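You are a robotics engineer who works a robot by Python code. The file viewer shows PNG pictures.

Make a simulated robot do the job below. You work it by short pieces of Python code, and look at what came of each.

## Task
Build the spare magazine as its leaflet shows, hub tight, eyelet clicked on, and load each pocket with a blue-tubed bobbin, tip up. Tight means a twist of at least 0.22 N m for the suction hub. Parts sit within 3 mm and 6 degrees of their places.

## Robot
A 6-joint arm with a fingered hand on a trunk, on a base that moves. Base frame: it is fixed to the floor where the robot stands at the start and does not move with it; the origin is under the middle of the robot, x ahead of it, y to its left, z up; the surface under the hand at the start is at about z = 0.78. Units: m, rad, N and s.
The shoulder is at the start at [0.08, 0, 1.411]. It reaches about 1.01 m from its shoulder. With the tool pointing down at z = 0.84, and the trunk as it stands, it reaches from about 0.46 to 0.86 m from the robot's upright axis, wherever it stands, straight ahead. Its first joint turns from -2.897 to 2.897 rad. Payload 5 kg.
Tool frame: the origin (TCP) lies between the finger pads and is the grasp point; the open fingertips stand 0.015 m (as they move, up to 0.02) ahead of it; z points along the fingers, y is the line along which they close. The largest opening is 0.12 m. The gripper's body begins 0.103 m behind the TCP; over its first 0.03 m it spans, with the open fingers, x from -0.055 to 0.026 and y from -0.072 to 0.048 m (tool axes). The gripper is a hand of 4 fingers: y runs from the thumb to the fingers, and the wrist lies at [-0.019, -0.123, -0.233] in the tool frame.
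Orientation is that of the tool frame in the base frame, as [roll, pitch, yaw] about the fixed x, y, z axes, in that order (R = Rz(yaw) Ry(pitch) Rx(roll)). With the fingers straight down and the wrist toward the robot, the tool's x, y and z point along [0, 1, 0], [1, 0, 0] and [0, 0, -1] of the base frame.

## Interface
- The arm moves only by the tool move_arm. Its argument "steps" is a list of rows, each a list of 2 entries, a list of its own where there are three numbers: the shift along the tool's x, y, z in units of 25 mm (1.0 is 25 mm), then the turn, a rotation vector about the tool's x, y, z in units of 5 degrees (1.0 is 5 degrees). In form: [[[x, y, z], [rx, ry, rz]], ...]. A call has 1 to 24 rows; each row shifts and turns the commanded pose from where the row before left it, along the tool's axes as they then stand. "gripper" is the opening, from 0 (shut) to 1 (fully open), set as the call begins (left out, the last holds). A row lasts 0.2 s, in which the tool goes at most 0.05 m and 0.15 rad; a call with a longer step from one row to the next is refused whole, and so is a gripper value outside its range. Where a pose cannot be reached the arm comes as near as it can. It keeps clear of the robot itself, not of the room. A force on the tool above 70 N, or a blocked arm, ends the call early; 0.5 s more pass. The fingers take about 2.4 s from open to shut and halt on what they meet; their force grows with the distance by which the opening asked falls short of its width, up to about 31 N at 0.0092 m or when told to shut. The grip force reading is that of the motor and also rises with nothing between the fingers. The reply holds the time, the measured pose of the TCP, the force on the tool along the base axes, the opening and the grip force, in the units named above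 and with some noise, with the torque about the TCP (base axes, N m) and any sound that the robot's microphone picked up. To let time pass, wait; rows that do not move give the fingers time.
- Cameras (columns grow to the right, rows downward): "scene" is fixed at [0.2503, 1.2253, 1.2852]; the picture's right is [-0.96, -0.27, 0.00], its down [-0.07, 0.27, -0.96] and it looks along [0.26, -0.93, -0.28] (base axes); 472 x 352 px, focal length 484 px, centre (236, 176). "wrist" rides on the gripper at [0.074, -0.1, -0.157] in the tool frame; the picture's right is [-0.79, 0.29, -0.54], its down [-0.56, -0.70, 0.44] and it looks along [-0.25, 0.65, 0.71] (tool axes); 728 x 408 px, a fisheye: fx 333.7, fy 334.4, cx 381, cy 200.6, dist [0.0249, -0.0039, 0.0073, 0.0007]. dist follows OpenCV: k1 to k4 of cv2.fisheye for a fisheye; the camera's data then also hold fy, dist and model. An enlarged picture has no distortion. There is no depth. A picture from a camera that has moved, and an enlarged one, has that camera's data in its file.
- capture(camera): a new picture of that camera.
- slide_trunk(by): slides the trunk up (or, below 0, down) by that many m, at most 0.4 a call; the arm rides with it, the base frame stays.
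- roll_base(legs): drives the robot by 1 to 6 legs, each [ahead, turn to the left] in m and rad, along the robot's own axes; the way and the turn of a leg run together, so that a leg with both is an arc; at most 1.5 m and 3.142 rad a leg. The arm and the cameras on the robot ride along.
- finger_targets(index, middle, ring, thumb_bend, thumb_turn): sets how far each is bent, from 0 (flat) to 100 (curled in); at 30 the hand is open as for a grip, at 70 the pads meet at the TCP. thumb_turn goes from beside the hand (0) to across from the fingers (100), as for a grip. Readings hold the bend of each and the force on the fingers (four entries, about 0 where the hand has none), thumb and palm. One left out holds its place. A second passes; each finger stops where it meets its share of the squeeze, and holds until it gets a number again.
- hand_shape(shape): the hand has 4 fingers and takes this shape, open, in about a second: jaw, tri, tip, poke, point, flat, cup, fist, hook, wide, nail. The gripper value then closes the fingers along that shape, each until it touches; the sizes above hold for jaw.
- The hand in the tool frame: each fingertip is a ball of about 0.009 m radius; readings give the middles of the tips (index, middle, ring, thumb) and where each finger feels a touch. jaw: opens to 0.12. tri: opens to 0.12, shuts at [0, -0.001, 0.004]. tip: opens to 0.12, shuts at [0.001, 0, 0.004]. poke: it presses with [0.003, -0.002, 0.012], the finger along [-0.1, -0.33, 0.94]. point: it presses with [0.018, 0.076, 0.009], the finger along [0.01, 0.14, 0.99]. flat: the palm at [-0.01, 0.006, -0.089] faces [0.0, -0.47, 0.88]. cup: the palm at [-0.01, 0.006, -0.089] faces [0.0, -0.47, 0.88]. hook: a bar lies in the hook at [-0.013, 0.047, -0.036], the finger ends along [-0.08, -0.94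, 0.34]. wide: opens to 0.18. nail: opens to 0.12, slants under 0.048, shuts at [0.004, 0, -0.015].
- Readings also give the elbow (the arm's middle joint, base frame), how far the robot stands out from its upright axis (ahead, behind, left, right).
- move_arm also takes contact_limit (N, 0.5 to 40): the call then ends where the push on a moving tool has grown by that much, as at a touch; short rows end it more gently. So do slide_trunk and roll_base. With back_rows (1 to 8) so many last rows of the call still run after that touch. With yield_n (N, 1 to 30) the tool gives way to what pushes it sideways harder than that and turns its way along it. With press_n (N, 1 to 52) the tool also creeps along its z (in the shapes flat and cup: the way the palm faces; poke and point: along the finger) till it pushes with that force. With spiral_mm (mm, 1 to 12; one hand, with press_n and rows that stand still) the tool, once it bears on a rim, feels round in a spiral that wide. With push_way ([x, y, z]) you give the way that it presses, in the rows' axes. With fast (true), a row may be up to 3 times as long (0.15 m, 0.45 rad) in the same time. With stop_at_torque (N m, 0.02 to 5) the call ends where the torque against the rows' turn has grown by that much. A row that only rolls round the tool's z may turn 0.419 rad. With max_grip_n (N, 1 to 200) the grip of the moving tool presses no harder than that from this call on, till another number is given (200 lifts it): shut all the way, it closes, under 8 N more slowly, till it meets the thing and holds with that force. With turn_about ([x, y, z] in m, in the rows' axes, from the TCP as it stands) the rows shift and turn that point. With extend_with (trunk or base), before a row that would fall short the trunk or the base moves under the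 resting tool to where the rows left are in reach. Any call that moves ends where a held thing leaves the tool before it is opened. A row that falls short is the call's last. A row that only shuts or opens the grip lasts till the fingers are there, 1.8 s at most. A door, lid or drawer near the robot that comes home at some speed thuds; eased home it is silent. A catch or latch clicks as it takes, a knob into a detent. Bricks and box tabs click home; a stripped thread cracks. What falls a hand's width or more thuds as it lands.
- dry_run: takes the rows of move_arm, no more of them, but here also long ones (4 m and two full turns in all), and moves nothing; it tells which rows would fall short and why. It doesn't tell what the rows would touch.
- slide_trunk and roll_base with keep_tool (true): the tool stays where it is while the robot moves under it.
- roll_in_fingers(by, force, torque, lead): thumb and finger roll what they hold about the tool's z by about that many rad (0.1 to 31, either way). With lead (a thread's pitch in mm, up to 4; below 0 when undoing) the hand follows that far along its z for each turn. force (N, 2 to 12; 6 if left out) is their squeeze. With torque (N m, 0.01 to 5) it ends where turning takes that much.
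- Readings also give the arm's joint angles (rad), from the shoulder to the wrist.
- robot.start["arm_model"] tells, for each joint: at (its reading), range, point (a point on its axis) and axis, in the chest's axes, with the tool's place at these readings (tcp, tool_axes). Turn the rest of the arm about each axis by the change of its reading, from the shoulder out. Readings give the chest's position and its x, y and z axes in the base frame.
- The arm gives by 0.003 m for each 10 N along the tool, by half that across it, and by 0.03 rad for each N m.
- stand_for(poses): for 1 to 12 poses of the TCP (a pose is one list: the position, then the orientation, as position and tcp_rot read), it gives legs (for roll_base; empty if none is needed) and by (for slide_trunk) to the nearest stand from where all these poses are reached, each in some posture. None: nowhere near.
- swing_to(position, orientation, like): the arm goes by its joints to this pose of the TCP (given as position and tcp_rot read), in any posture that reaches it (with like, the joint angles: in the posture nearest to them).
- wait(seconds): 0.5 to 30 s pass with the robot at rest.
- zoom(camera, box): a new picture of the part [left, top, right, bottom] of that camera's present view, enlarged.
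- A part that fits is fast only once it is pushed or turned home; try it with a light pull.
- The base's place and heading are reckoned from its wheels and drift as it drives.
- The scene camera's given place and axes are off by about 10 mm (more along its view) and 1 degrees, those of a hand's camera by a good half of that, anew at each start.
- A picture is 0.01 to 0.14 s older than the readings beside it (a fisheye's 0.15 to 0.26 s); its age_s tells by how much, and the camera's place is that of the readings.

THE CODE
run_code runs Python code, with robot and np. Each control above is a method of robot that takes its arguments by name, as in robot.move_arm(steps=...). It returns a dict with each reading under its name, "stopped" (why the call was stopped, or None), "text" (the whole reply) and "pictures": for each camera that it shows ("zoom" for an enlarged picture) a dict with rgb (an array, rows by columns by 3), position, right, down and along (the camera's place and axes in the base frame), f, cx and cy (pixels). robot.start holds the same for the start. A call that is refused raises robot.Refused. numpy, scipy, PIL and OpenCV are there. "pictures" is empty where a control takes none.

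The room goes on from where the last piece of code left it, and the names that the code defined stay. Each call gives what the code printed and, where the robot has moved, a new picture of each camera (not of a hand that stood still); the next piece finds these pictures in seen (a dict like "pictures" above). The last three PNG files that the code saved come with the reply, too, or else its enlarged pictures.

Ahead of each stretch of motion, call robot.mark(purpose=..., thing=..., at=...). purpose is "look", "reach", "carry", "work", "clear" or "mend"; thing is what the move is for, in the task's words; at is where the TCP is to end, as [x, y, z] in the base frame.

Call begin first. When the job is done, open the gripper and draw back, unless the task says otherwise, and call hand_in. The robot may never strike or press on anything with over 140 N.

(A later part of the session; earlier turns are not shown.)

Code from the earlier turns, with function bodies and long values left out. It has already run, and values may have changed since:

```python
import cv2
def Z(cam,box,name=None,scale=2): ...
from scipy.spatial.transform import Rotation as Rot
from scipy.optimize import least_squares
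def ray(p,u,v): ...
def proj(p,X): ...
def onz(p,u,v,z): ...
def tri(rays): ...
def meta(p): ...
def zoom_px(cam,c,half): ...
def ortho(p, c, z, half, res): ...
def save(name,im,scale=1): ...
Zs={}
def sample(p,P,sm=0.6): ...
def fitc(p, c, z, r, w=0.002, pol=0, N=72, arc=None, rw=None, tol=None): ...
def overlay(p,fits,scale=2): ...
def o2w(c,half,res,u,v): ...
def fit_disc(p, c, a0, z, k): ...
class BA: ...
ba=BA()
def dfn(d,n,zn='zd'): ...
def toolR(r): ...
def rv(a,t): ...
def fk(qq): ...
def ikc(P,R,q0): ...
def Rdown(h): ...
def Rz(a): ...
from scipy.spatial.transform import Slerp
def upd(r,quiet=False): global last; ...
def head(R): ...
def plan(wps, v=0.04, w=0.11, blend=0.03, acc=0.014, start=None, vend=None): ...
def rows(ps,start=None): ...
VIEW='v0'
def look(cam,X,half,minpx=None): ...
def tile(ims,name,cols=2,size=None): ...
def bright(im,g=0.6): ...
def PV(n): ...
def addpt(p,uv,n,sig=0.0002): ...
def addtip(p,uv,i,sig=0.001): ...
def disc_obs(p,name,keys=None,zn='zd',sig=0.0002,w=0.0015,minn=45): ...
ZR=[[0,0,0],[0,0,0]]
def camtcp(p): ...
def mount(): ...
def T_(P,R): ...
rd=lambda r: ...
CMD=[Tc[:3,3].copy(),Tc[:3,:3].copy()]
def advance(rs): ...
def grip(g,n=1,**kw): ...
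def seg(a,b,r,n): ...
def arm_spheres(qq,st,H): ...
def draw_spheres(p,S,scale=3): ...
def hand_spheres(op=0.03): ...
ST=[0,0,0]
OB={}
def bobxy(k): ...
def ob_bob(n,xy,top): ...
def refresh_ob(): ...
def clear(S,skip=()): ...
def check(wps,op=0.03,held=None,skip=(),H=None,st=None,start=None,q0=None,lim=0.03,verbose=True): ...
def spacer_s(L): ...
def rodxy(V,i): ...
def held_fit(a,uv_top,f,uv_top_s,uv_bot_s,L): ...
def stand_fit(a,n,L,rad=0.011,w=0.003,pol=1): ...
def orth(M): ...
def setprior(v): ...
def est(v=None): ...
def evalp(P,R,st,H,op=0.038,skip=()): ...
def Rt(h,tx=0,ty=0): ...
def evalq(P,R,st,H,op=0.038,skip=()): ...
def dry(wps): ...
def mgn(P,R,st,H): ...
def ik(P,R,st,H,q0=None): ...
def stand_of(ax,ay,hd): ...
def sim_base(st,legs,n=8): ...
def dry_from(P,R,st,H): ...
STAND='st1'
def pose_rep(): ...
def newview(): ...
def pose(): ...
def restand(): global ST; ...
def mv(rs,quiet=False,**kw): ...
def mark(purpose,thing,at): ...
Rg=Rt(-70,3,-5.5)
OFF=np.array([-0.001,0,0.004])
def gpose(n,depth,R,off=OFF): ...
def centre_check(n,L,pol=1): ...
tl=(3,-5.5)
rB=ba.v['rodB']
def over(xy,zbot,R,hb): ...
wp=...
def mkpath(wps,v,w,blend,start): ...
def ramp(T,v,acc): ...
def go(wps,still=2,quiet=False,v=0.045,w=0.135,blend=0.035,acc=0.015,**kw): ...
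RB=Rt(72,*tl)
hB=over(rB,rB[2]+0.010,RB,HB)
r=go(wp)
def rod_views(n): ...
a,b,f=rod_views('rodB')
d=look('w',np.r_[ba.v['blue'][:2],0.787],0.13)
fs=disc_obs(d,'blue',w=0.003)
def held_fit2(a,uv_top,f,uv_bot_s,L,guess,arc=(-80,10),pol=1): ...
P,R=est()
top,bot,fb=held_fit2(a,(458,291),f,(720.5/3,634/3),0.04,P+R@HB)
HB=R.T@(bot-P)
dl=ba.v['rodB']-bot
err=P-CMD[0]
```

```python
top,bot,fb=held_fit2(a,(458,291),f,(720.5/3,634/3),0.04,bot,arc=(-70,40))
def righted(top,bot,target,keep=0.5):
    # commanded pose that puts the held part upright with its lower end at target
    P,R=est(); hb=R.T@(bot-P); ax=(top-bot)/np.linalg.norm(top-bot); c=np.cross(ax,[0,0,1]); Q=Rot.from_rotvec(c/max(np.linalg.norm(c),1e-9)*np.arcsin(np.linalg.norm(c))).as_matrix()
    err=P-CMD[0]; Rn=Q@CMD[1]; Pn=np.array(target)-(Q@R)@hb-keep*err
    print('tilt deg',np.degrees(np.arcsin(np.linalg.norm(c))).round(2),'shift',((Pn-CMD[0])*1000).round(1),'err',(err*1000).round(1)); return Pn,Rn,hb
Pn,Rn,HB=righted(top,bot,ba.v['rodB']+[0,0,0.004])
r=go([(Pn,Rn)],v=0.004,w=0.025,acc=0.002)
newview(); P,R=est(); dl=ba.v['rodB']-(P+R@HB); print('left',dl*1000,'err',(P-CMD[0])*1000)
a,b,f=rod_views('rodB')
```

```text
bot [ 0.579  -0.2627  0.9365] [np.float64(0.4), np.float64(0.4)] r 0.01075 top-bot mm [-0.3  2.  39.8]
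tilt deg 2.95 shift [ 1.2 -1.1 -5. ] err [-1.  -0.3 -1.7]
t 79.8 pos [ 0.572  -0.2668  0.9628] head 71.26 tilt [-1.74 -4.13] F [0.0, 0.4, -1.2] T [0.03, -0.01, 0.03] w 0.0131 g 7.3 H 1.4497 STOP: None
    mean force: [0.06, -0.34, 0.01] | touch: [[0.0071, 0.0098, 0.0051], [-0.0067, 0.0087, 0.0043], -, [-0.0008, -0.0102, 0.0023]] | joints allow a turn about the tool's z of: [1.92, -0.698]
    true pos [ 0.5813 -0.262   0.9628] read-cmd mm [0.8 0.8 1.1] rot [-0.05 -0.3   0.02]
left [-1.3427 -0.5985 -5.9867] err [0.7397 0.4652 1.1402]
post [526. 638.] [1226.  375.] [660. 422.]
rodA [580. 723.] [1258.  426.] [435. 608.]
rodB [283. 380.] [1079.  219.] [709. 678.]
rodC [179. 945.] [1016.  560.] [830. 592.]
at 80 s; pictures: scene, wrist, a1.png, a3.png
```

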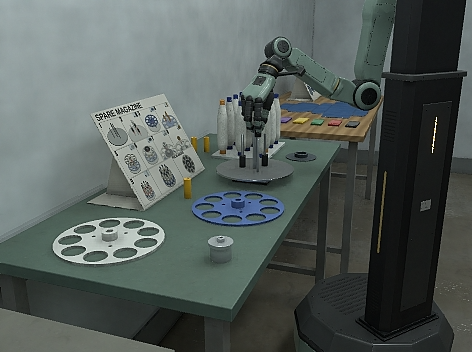

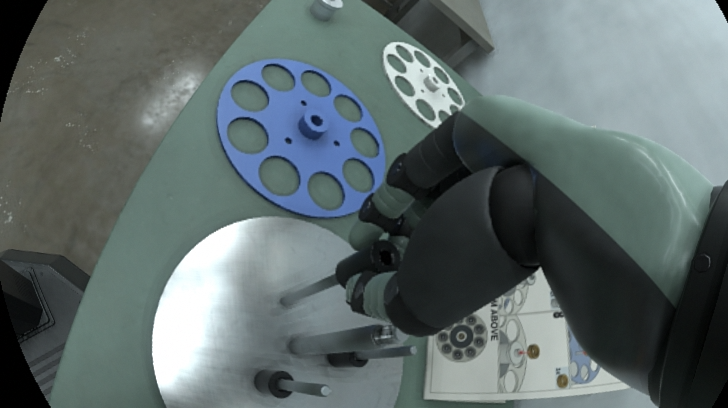

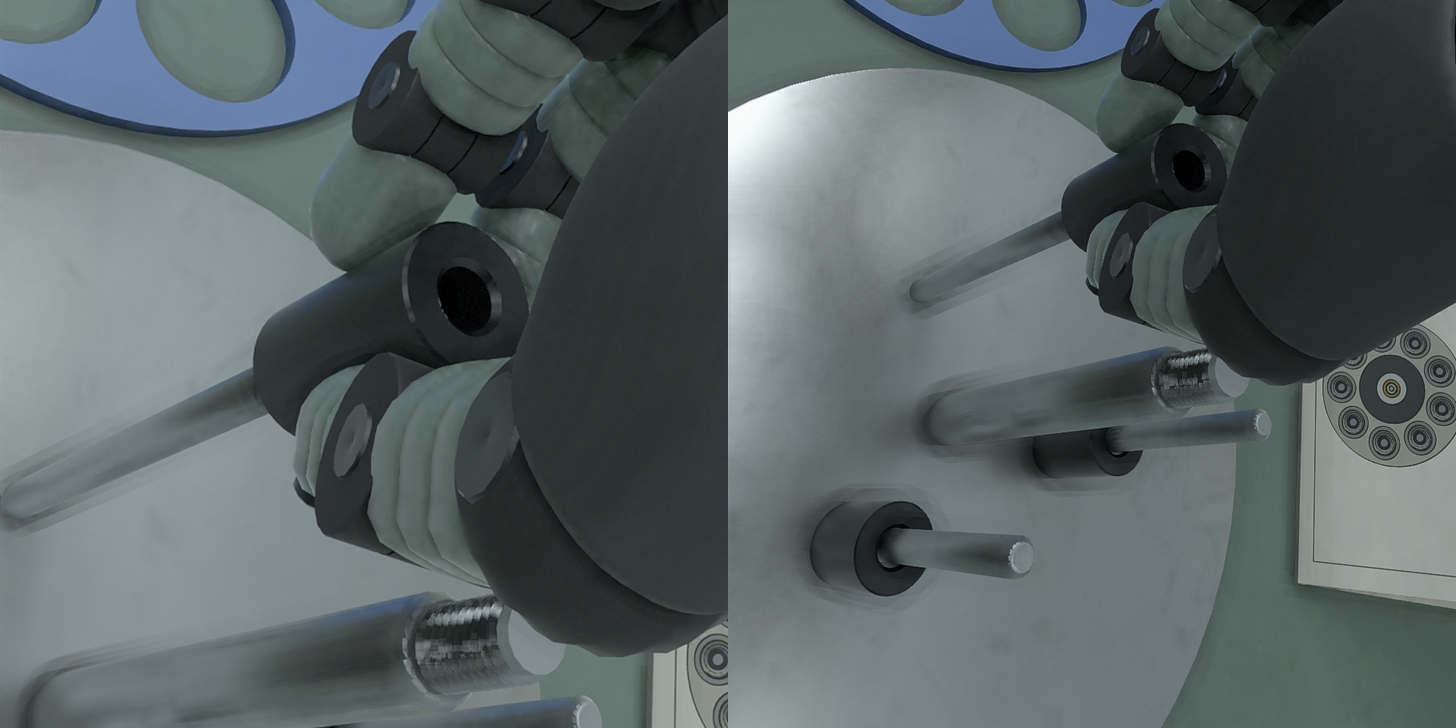

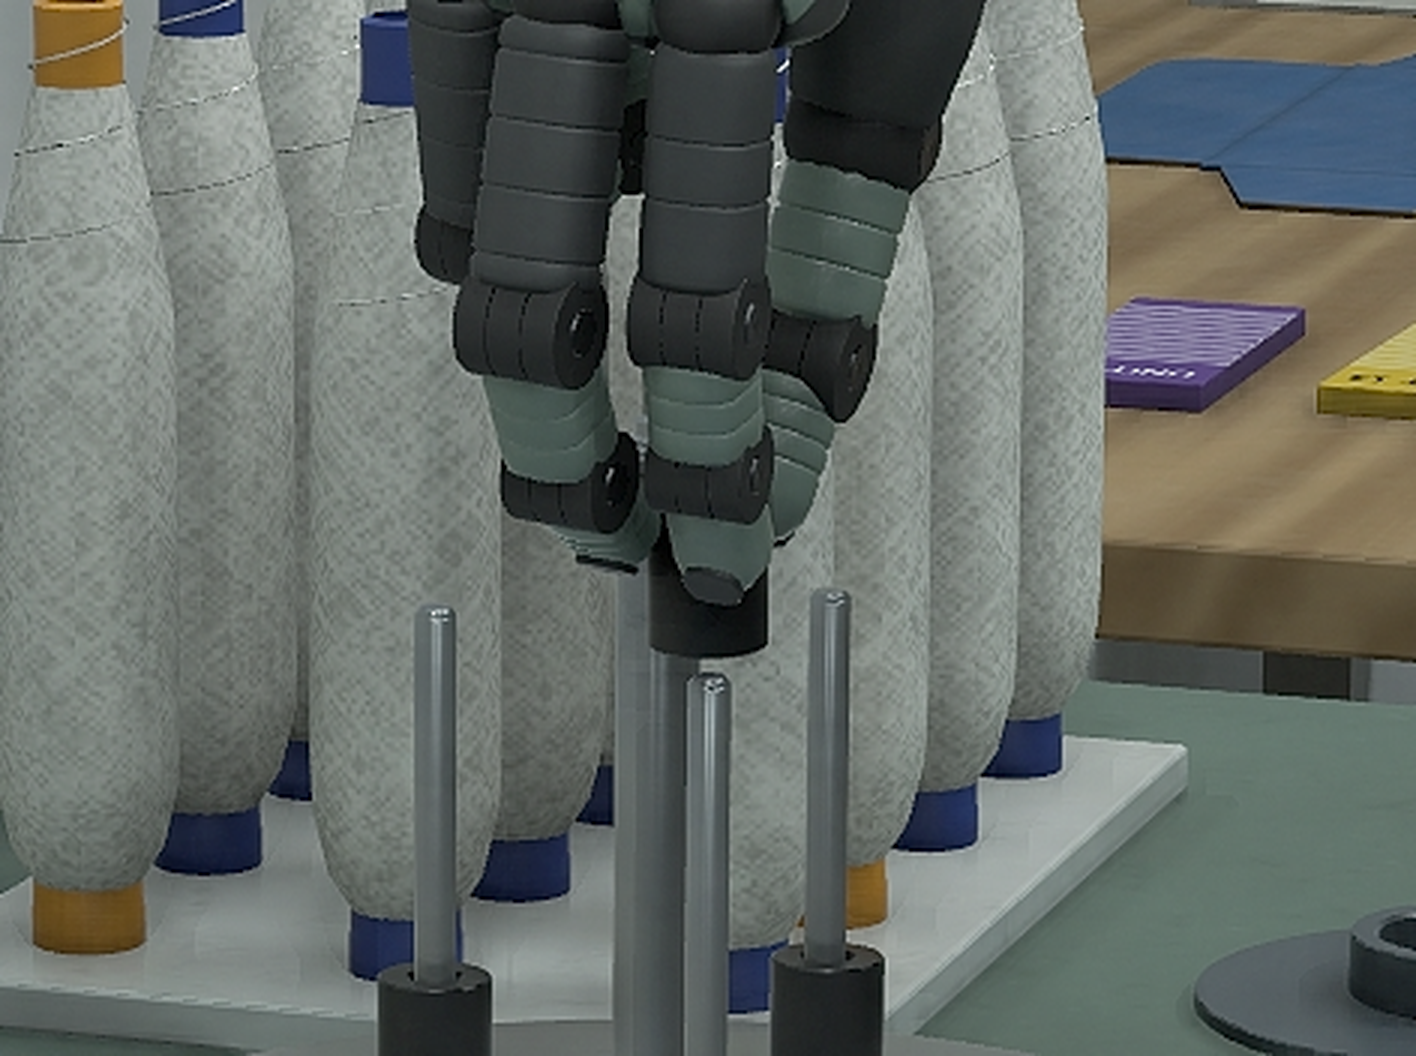

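```python
addpt(b,(1262.5-728,426),'rodA'); addpt(b,(1020-728,556),'rodC')
d=look('w',np.r_[ba.v['blue'][:2],0.787],0.13); fs=disc_obs(d,'blue',w=0.003); ba.solve(2)
P,R=est(); top,bot,fb=held_fit2(a,(465,299),f,(709/3,647/3),0.04,P+R@HB,arc=(-70,40))
dl=ba.v['rodB']-bot; print('left',dl*1000)
def slide_on(dl,depth,limit=4):
    Pin=CMD[0]+np.r_[dl[:2],0]
    r=go([(Pin+[0,0,-0.002],None),(Pin+[0,0,dl[2]-depth],None)],v=0.005,acc=0.003,blend=0.001,still=0,contact_limit=limit)
    print(r['fingertips']); return r
if np.linalg.norm(dl[:2])<0.0015:
    r=slide_on(dl*[0.7,0.7,1],0.07)
    if not r['stopped']:
        mark('clear','black spacer',np.r_[CMD[0][:2],1.0]); grip(0.27,2)
f=look('s',[0.6,-0.3,0.88],0.09); save('a3.png',bright(f['rgb'],0.8),2)
```

```text
chi2 146.9 nobs 285 worst [('postw', 3.4), ('postbase', 3.1), ('rodbase', 2.3), ('blk1top', 2.1), ('rodAs', 1.9), ('rodB_wv11', 1.8)]
bot [ 0.581  -0.2624  0.9341] [np.float64(0.4), np.float64(0.4)] r 0.01086 top-bot mm [-0.3  0.2 39.8]
left [-0.5018  0.2337 -5.6949]
t 83.5 pos [ 0.5691 -0.2677  0.8873] head 71.26 tilt [-1.74 -4.13] F [1.6, 1.7, 1.2] T [0.01, 0.02, -0.03] w 0.0122 g 7.4 H 1.4497 STOP: None
    touch: [[0.0066, 0.0102, 0.005], [-0.007, 0.0095, 0.0046], -, [-0.0001, -0.0099, 0.003]] | joints allow a turn about the tool's z of: [2.269, -1.047]
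    true pos [ 0.5782 -0.2631  0.8873] read-cmd mm [-1.9 -0.4  1.3] rot [-0.05 -0.3   0.04]
[[0.0117, 0.014, 0.0047], [-0.012, 0.0137, 0.0055], [-0.0333, -0.005, -0.0779], [0.0009, -0.0181, 0.003]]
t 85.1 pos [ 0.5689 -0.2681  0.8871] head 71.26 tilt [-1.74 -4.13] F [-0.3, -0.6, 0.4] T [0.01, 0.01, 0.04] w 0.0335 g 0.0 H 1.4497 STOP: None
    mean force: [0.37, 0.88, -0.01] | joints allow a turn about the tool's z of: [2.269, -1.047]
    true pos [ 0.578  -0.2635  0.8871] read-cmd mm [-2.1 -0.8  1.1] rot [-0.05 -0.3   0.04]
at 85 s; pictures: scene, wrist, a3.png
```

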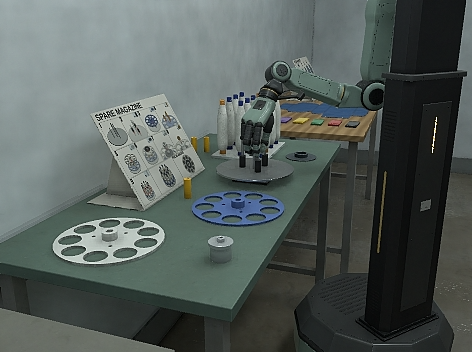

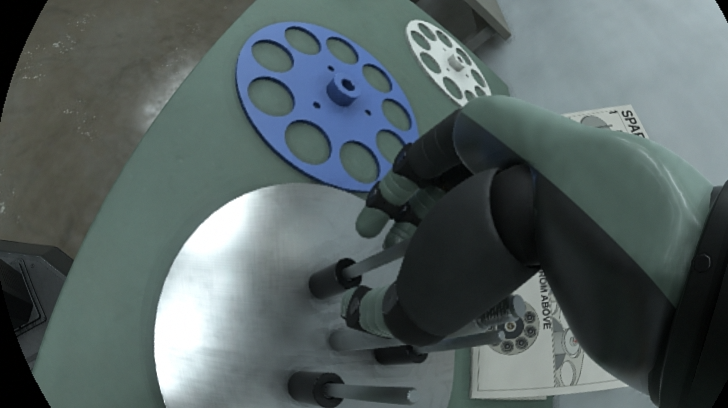

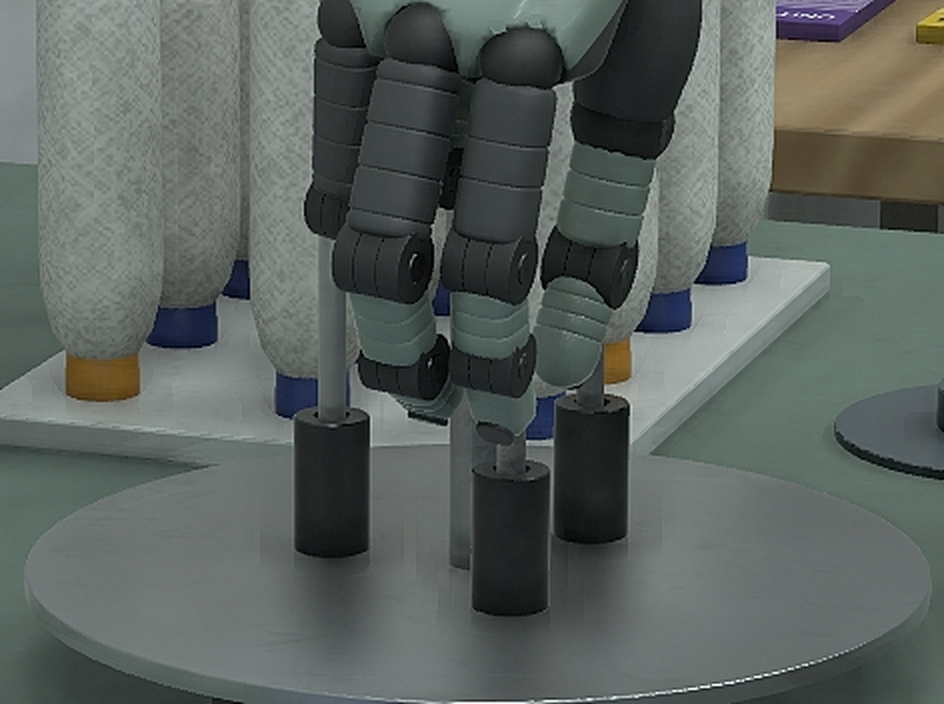

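```python
d=ba.cam(d); c=ba.v['blue'][:2]
fo=fitc(d,c,0.807,0.0185,w=0.002,rw=0.001); fi=fitc(d,c,0.807,0.0095,w=0.002,rw=0.0015); fr=fitc(d,c,0.787,0.13,w=0.002,rw=0.002)
for x in(fo,fi,fr): print(x['c'],x['r'],x['rms'],x['n'])
print(c,ba.v['blue'],ba.v['mag'],ba.v['zd'],ba.v['blue_boss'])
w0=ba.cam(Zs['w_blue']); 
for r_ in(0.008,0.0095,0.0185):
    x=fitc(w0,c,0.807,r_,w=0.002,rw=0.0007); print('top view',x['c'],x['r'],x['rms'])
sbs=ba.cam(Zs['s_base']); k=((ba.v['post']-sbs['position'])@sbs['along'])/sbs['f']/3
print('post dia',(765-691)*k,'rod',(543-506)*k,'thread',(755-701)*k,'shoulder z',ba.v['post'][2]-(165-68)*k/0.98)
for n in('rodA','rodB','rodC'): OB['sp'+n]=[(*ba.v[n][:2],0.8,0.856,0.011)]
for h in(25,30,35,40,45,70,75,80):
    out=[]
    for z in(0.94,0.93,0.92,0.91,0.90):
        s=hand_spheres(0.037); s[:,:3]=s[:,:3]@Rdown(h).T+np.r_[ba.v['mag'][:2],z]; cc=clear(s); out.append(round(min(cc[k] for k in('rodA','rodB','rodC'))*1000,1))
    print(h,out)
```

```text
[ 0.5825 -0.0203] 0.018848024461927574 0.00010938067295447556 52
[ 0.5823 -0.0208] 0.008626069439652152 5.995898129147903e-05 68
[ 0.5826 -0.0199] 0.1299829815500738 7.58911599372389e-05 59
[ 0.5827 -0.0198] [ 0.5827 -0.0198 -0.0834] [ 0.5993 -0.302  -0.0842] [0.7869] [ 0.5834 -0.018   0.8076]
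top view [ 0.5827 -0.0197] 0.008713041008820447 3.4364189941382994e-05
top view [ 0.5827 -0.0197] 0.008713773575754655 3.4635720867678216e-05
top view [ 0.5827 -0.0197] 0.018590816069723994 8.166430935347195e-05
post dia 0.015067580355379093 rod 0.0075337901776895465 thread 0.01099526134041177 shoulder z 0.9466266517107945
25 [np.float64(0.8), np.float64(-1.0), np.float64(-3.8), np.float64(-5.5), np.float64(-5.5)]
30 [np.float64(1.8), np.float64(0.1), np.float64(-1.7), np.float64(-2.4), np.float64(-2.4)]
35 [np.float64(3.3), np.float64(1.8), np.float64(0.8), np.float64(-0.5), np.float64(-1.1)]
40 [np.float64(5.2), np.float64(3.8), np.float64(-0.1), np.float64(-3.7), np.float64(-4.4)]
45 [np.float64(5.2), np.float64(2.8), np.float64(-2.1), np.float64(-6.4), np.float64(-7.5)]
70 [np.float64(6.2), np.float64(3.9), np.float64(-0.2), np.float64(-3.9), np.float64(-4.6)]
75 [np.float64(4.4), np.float64(3.0), np.float64(2.1), np.float64(-0.8), np.float64(-1.3)]
80 [np.float64(2.8), np.float64(1.2), np.float64(-0.5), np.float64(-1.0), np.float64(-1.0)]
at 85 s; pictures: none, as the robot has not moved
```

```python
Rg=Rdown(36); OFFD=np.array([-0.0003,0.0005,0])
Pg=np.r_[ba.v['blue'][:2],0.8062]-Rg@OFFD
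P=CMD[0].copy(); up=np.r_[P[:2]+[0.001,0.001],0.995]
wp=[(up,None),(Pg+[0,-0.05,0.14],Rdown(42)),(Pg+[0,0,0.05],Rg),(Pg,Rg)]
check(wp,0.05)
mark('clear','black spacer',up)
r=go(wp[:1],still=0,v=0.035)
mark('reach','blue disc',Pg)
r=go(wp[1:],gripper=0.46,acc=0.012)
newview(); print(r['fingertips'])
d=look('w',np.r_[ba.v['blue'][:2],0.787],0.13); fs=disc_obs(d,'blue',w=0.003,minn=40); print(len(fs)); ba.solve(2)
P,R=est(); print('boss in tool',(R.T@(np.r_[ba.v['blue'][:2],0.8069]-P)*1000).round(1),'err',((P-CMD[0])*1000).round(1))
f=look('s',Pg,0.06)
tile([overlay(d,fs,1),cv2.resize(f['rgb'],None,fx=1.54,fy=1.54,interpolation=cv2.INTER_CUBIC)],'a1.png')
```

```text
ik err 0.0001 margin 0.32 q_end [-1.8   0.3   0.    1.28 -0.27 -0.99  0.47] {'post': 6, 'table': 9, 'rodB': 19, 'rodC': 20, 'sprodB': 30}
t 86.7 pos [ 0.57   -0.2671  0.9959] head 71.25 tilt [-1.86 -3.78] F [0.0, 0.7, 0.4] T [-0.02, -0.01, 0.0] w 0.0334 g 0.1 H 1.4497 STOP: None
    joints allow a turn about the tool's z of: [1.745, -0.524]
    true pos [ 0.5791 -0.2624  0.9959] read-cmd mm [-2.  -0.8  0.9] rot [-0.18  0.05  0.03]
t 89.6 pos [ 0.5745 -0.0255  0.8064] head 35.42 tilt [ 0.09 -0.12] F [0.1, -0.9, 0.3] T [-0.05, -0.01, -0.03] w 0.0534 g 0.1 H 1.4497 STOP: None
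    mean force: [-0.07, -0.21, -0.17] | joints allow a turn about the tool's z of: [1.222, -1.571]
    true pos [ 0.5808 -0.0208  0.8064] read-cmd mm [-1.3 -0.9  0.2] rot [ 0.09 -0.12  0.1 ]
[[0.011, 0.0363, 0.003], [-0.011, 0.0374, 0.0052], [-0.0326, -0.0082, -0.0665], [-0.0013, -0.0367, 0.0028]]
9
chi2 149.0 nobs 294 worst [('postw', 3.4), ('postbase', 3.1), ('rodbase', 2.3), ('blk1top', 2.1), ('rodAs', 1.9), ('blk1_wv3', 1.9)]
boss in tool [-0.8  2.  -1. ] err [-1.5 -0.5 -0.3]
at 90 s; pictures: scene, wrist, a1.png
```

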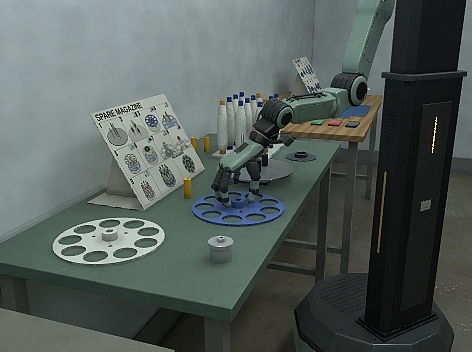

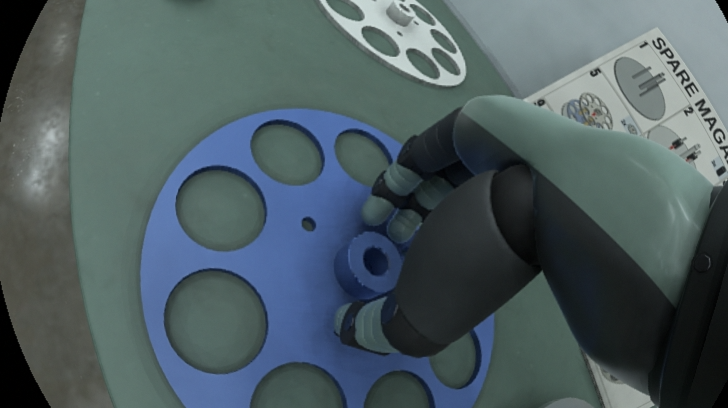

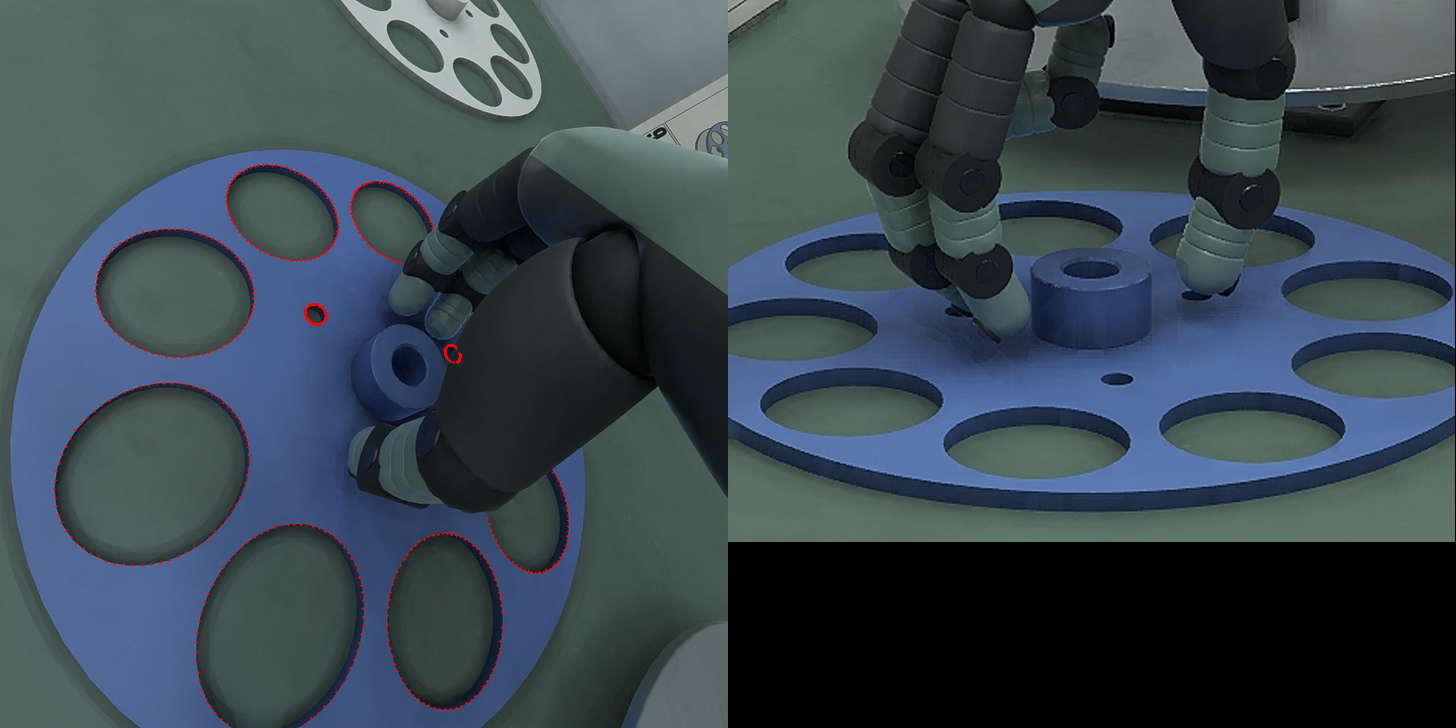

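```python
ba.obs=[o for o in ba.obs if o['name']!='blueh0w'+VIEW]
r=mv([[[-0.0003/0.025,0.0008/0.025,0.0012/0.025],[0,0,0]]]+[ZR]*4,gripper=0.0,max_grip_n=16)
print(r['fingertips'],r['finger forces'])
newview(); d=look('w',np.r_[ba.v['blue'][:2],0.787],0.13)
DG=dict(zip(('Rh','rh','Rp','rp'),ba.v['disc']))
def disc_pose(p,c,Rd,keys,ws=(0.004,0.001),minn=40,sil=()):
    # c: centre of the top face, Rd: its axes (x toward rod hole 0); refined from the edges in picture p
    p=ba.cam(p) if 'raw' in p else p
    for w in ws:
        pl=dict(p); pl.update(position=Rd.T@(p['position']-c),right=Rd.T@p['right'],down=Rd.T@p['down'],along=Rd.T@p['along']); pl.pop('_g',None); E=[]; fs=[]
        Vd={'d':np.zeros(3),'zd':[0.],'disc':ba.v['disc']}
        for n in keys:
            cc,z,r=dfn('d',n)(Vd); f=fitc(pl,cc,0.,r,w=w,rw=0.0004,pol=1 if n[0]=='h' else 0)
            if f and f['n']>=minn and f['rms']<0.0002: E.append((f['uv'],cc,r)); fs.append(f)
        def res(x):
            R2=Rd@Rot.from_rotvec(x[3:]).as_matrix(); o=R2.T@(p['position']-c-x[:3]); out=[]
            for uv,cc,r in E:
                D=(p['along']+((uv[:,:1]-p['cx'])*p['right']+(uv[:,1:]-p['cy'])*p['down'])/p['f'])@R2
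                out.append(np.linalg.norm((o+D*(-o[2]/D[:,2:]))[:,:2]-cc,axis=1)-r)
            return np.concatenate(out)/1e-4
        s=least_squares(res,np.zeros(6),loss='cauchy',x_scale=1e-3); c=c+s.x[:3]; Rd=Rd@Rot.from_rotvec(s.x[3:]).as_matrix()
    print('disc centre',c,'rot deg',np.degrees(Rot.from_matrix(Rd).as_rotvec()).round(2),'n',len(E),'rms',round(np.sqrt(np.mean(s.fun**2))*0.1,3))
    return c,Rd,fs
KEYS=['p1','p2','p3','p4','p5','p6','p7','h1']
c,Rd,fs=disc_pose(d,np.r_[ba.v['blue'][:2],ba.v['zd'][0]],Rz(ba.v['blue'][2]),KEYS)
P,R=est(); HD=(R.T@(c-P),R.T@Rd); print(HD[0])
save('a1.png',overlay(d,fs,1))
```

```text
t 91.1 pos [ 0.5747 -0.0253  0.806 ] head 35.42 tilt [ 0.09 -0.12] F [-0.4, -0.5, -0.1] T [0.02, -0.02, 0.03] w 0.0318 g 10.8 H 1.4497 STOP: None
    mean force: [0.19, 0.08, 0.21] | touch: [[0.0076, 0.0191, 0.0035], [-0.0083, 0.0196, 0.0057], -, [0.0009, -0.0171, 0.0031]] | joints allow a turn about the tool's z of: [1.222, -1.571]
    true pos [ 0.5808 -0.0205  0.806 ] read-cmd mm [-2.1 -0.8  1. ] rot [ 0.09 -0.12  0.11]
[[0.0113, 0.024, 0.0041], [-0.0108, 0.0249, 0.0046], [-0.0327, -0.0086, -0.0667], [0.0003, -0.0238, 0.0033]] [2.0, 4.0, 0.0, 0.0, 6.4, 0.0]
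disc centre [ 0.582  -0.0203  0.787 ] rot deg [-0.1  -0.   -4.75] n 8 rms 0.073
[-0.0005  0.0007  0.0189]
at 91 s; pictures: scene, wrist, a1.png
```

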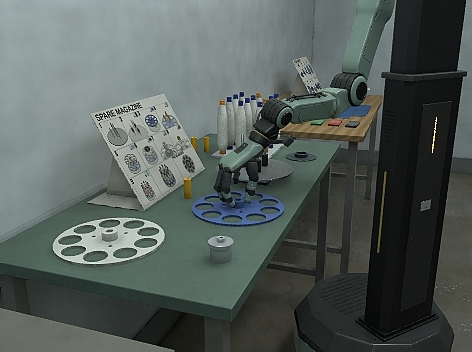

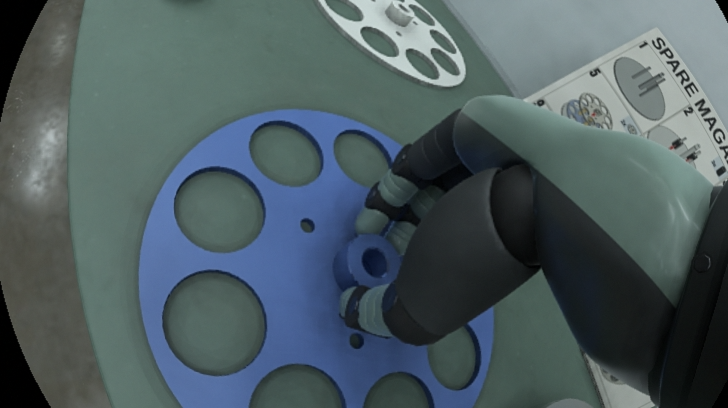

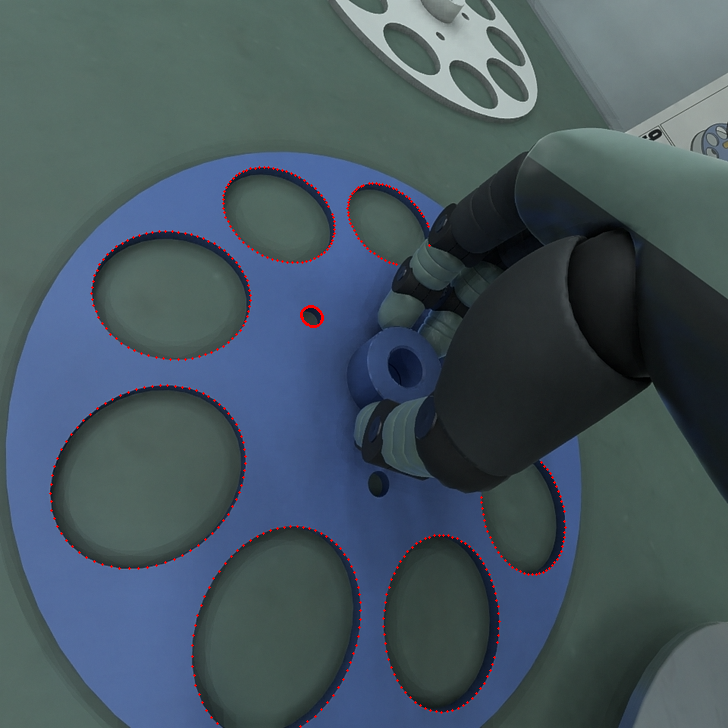

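```python
def disc_s(z=0.022):
    return np.array([[0.122*np.cos(t),0.122*np.sin(t),z,0.008] for t in np.linspace(0,2*np.pi,24,endpoint=False)]+[[0.06*np.cos(t),0.06*np.sin(t),z,0.005] for t in np.linspace(0,2*np.pi,24,endpoint=False)])
def disc_target(zbot,HD,k=0):
    Rd=Rz(ba.v['mag'][2]+k*2*np.pi/3); R=Rd@HD[1].T; return np.r_[ba.v['mag'][:2],zbot+0.006]-R@HD[0],R
Ph,Rh=disc_target(ba.v['post'][2]+0.010,HD); Rh=Rdown(head(Rh)); print(Ph,head(Rh))
wp=[(CMD[0]+[0,0,0.13],None),(np.r_[CMD[0][:2]+[0.003,-0.07],1.02],Rh),(np.r_[Ph[:2],1.025],Rh),(Ph,Rh)]
qq,best,e,mg=check(wp,0.032,disc_s())
mark('carry','blue disc',disc_target(0.90,HD)[0])
r=go(wp,v=0.035,acc=0.008,blend=0.05); print(r['fingertips'],r['finger forces'])
newview(); P,R=est()
d=look('w',P+R@HD[0],0.13); c,Rd,fs=disc_pose(d,P+R@HD[0],R@HD[1],KEYS+['h2'])
HD=(R.T@(c-P),R.T@Rd); print(HD[0],'mag',ba.v['mag'],np.degrees(ba.v['mag'][2]),'err',(P-CMD[0])*1000)
f=look('s',ba.v['post']+[0,0,0.0],0.06)
save('a1.png',overlay(d,fs,2)); save('a2.png',f['rgb'],3)
```

```text
[ 0.5984 -0.3021  1.0016] 36.09243882986815
ik err 0.0001 margin 0.24 q_end [-1.25 -0.02  0.    2.3   0.1  -1.64 -0.12] {'table': 4, 'plate': 23, 'post': 24}
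t 95.3 pos [ 0.5885 -0.308   1.0023] head 35.42 tilt [ 0.02 -0.03] F [-0.8, 0.1, -2.0] T [-0.02, -0.04, 0.01] w 0.0261 g 15.8 H 1.4497 STOP: None
    mean force: [-0.02, -0.05, -2.86] | touch: [[0.0086, 0.0184, 0.0043], [-0.0073, 0.0188, 0.008], -, [0.0, -0.0171, 0.0034]] | joints allow a turn about the tool's z of: [1.047, -1.047]
    true pos [ 0.598  -0.303   1.0023] read-cmd mm [-0.4 -1.   0.7] rot [ 0.02 -0.03  0.01]
[[0.0113, 0.0203, 0.0043], [-0.0112, 0.0235, 0.0055], [-0.0329, -0.0051, -0.0776], [0.0003, -0.0214, 0.0027]] [5.7, 9.7, 0.1, 0.1, 13.3, 0.0]
disc centre [ 0.5991 -0.3026  0.9829] rot deg [-0.32  2.01 -4.03] n 9 rms 0.089
[-0.0007  0.001   0.0196] mag [ 0.5993 -0.302  -0.0843] -4.82908798571043 err [-0.489  -0.6539  0.8226]
at 95 s; pictures: scene, wrist, a1.png, a2.png
```

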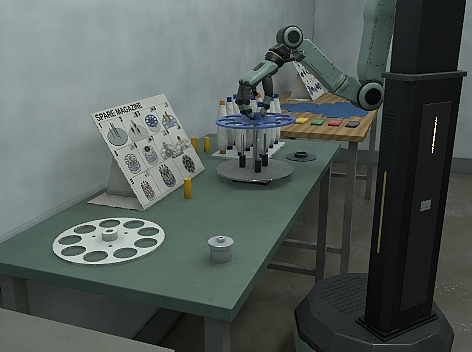

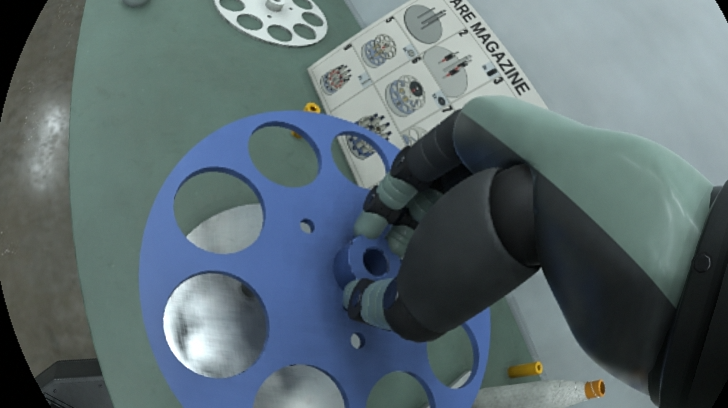

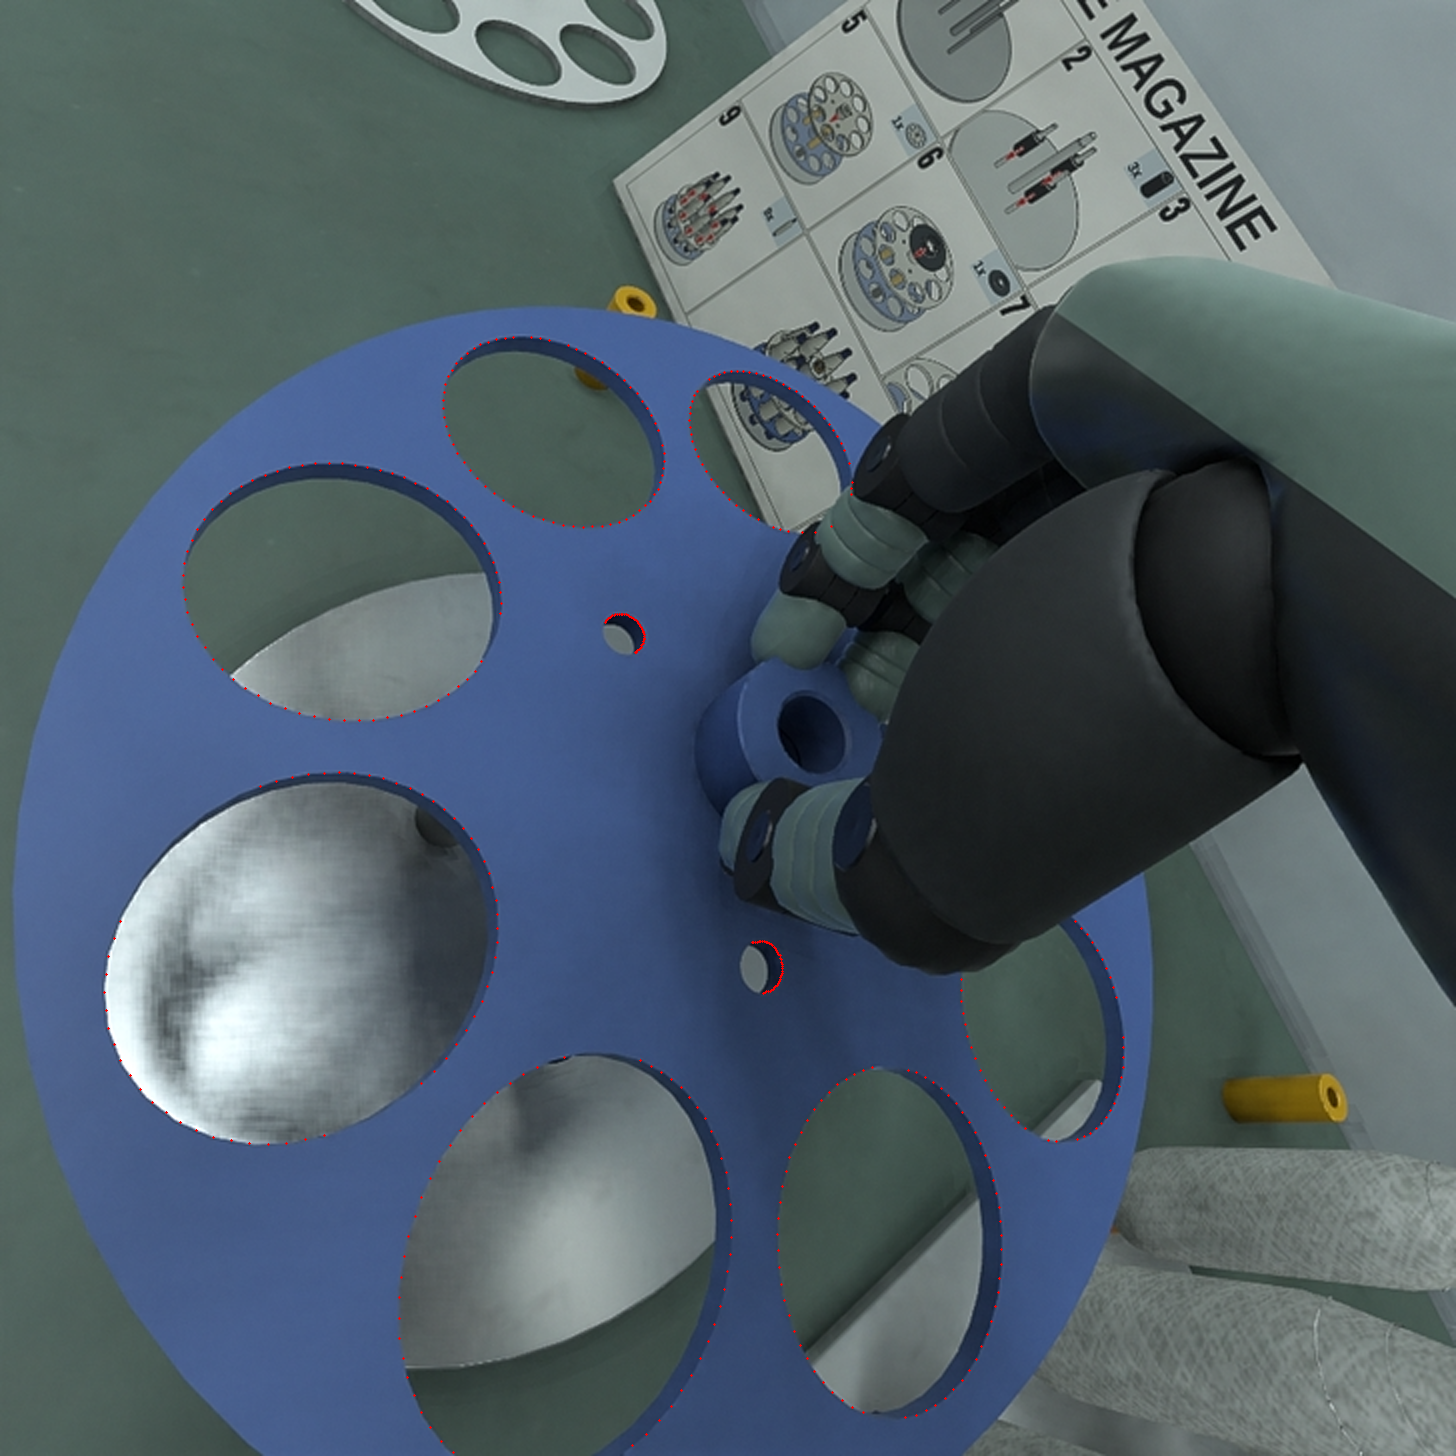

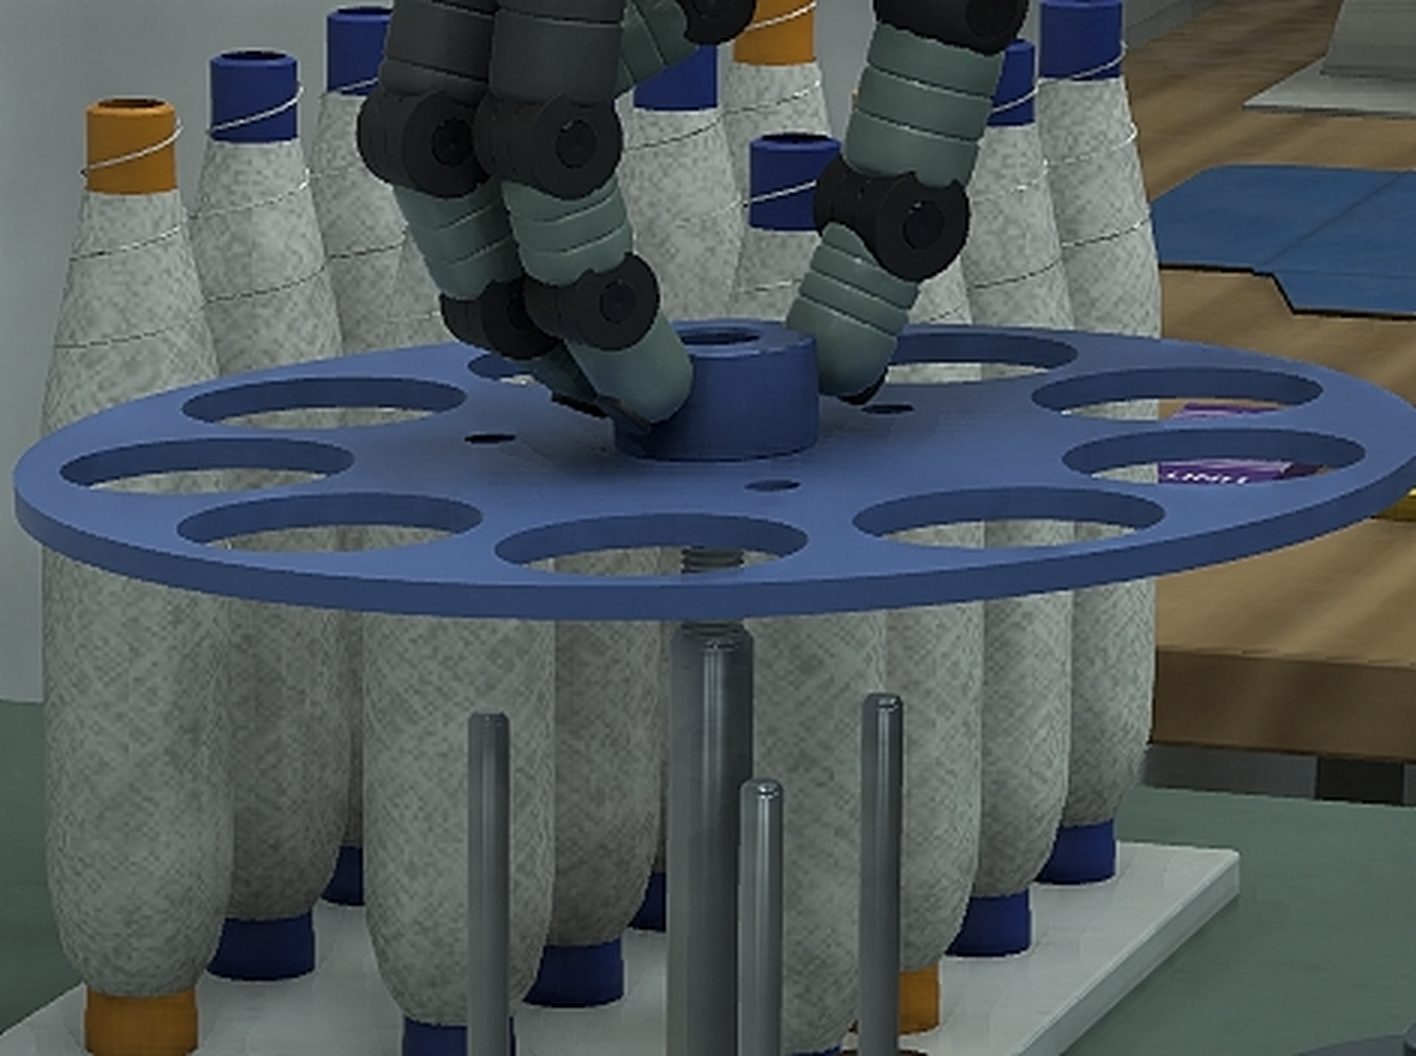

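```python
def anchor_white():
    d2=look('w',np.r_[ba.v['white'][:2],0.787],0.13)
    return len(disc_obs(d2,'white',w=0.003,minn=50)) if d2 is not None else 0
def disc_update(keys):
    global HD
    P,R=est(); d=look('w',P+R@HD[0],0.13); c,Rd,fs=disc_pose(d,P+R@HD[0],R@HD[1],keys); HD=(R.T@(c-P),R.T@Rd)
    print('off mm',((c[:2]-ba.v['mag'][:2])*1000).round(2),'yaw off',round(np.degrees(Rot.from_matrix(Rd).as_rotvec()[2]-ba.v['mag'][2]),2),'err',((P-CMD[0])*1000).round(1)); return d,fs,c,Rd
def disc_cmd(zbot,keep=0.5,k=0):
    P,R=est(); Pt,Rt_=disc_target(zbot,HD,k); return Pt-keep*(P-CMD[0]),Rt_@R.T@CMD[1]
print(anchor_white()); ba.solve(2); disc_update(KEYS)
P1,R1=disc_cmd(0.972); P2,R2=disc_cmd(0.951)
r=go([(P1,R1),(P2,R2)],v=0.007,w=0.015,acc=0.003,blend=0.003)
newview(); print(anchor_white()); ba.solve(2); d,fs,c,Rd=disc_update(KEYS)
f=look('s',ba.v['post']+[0,0,-0.02],0.06); f=ba.cam(f)
im=cv2.resize(f['rgb'],None,fx=3,fy=3,interpolation=cv2.INTER_CUBIC)
for X in [c+Rd@[0.044*np.cos(t),0.044*np.sin(t),0] for t in(0,2.094,4.189)]+[c+Rd@[0,0,0.02]]:
    u=proj(f,X)*3; cv2.drawMarker(im,(int(u[0]),int(u[1])),(255,0,0),0,8)
save('a2.png',im); save('a1.png',d['rgb'])
```

```text
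11
chi2 150.2 nobs 304 worst [('postw', 3.4), ('postbase', 3.1), ('rodbase', 2.3), ('blk1top', 2.1), ('blk1_wv3', 1.9), ('rodAs', 1.9)]
disc centre [ 0.5985 -0.3025  0.9826] rot deg [-0.27  2.09 -4.01] n 8 rms 0.092
off mm [-0.73 -0.5 ] yaw off 0.82 err [-1.  -0.5  0.6]
t 97.4 pos [ 0.5872 -0.3082  0.9764] head 34.59 tilt [ 0.15 -2.03] F [0.3, -0.4, -3.1] T [-0.05, 0.05, -0.01] w 0.026 g 15.8 H 1.4497 STOP: None
    mean force: [-0.55, 0.57, -2.67] | touch: [[0.0087, 0.0182, 0.0046], [-0.008, 0.0193, 0.0103], -, [-0.0005, -0.0168, 0.0023]] | joints allow a turn about the tool's z of: [1.222, -1.222]
    true pos [ 0.5966 -0.3032  0.9764] read-cmd mm [-1.2 -1.3  0.2] rot [-0.    0.07 -0.01]
10
chi2 151.5 nobs 314 worst [('postw', 3.4), ('postbase', 3.1), ('rodbase', 2.3), ('blk1top', 2.1), ('blk1_wv3', 1.9), ('rodAs', 1.9)]
disc centre [ 0.5992 -0.303   0.9568] rot deg [-0.64 -0.34 -5.67] n 8 rms 0.09
off mm [-0.03 -1.  ] yaw off -0.84 err [-0.7 -0.8  0.1]
at 97 s; pictures: scene, wrist, a2.png, a1.png
```

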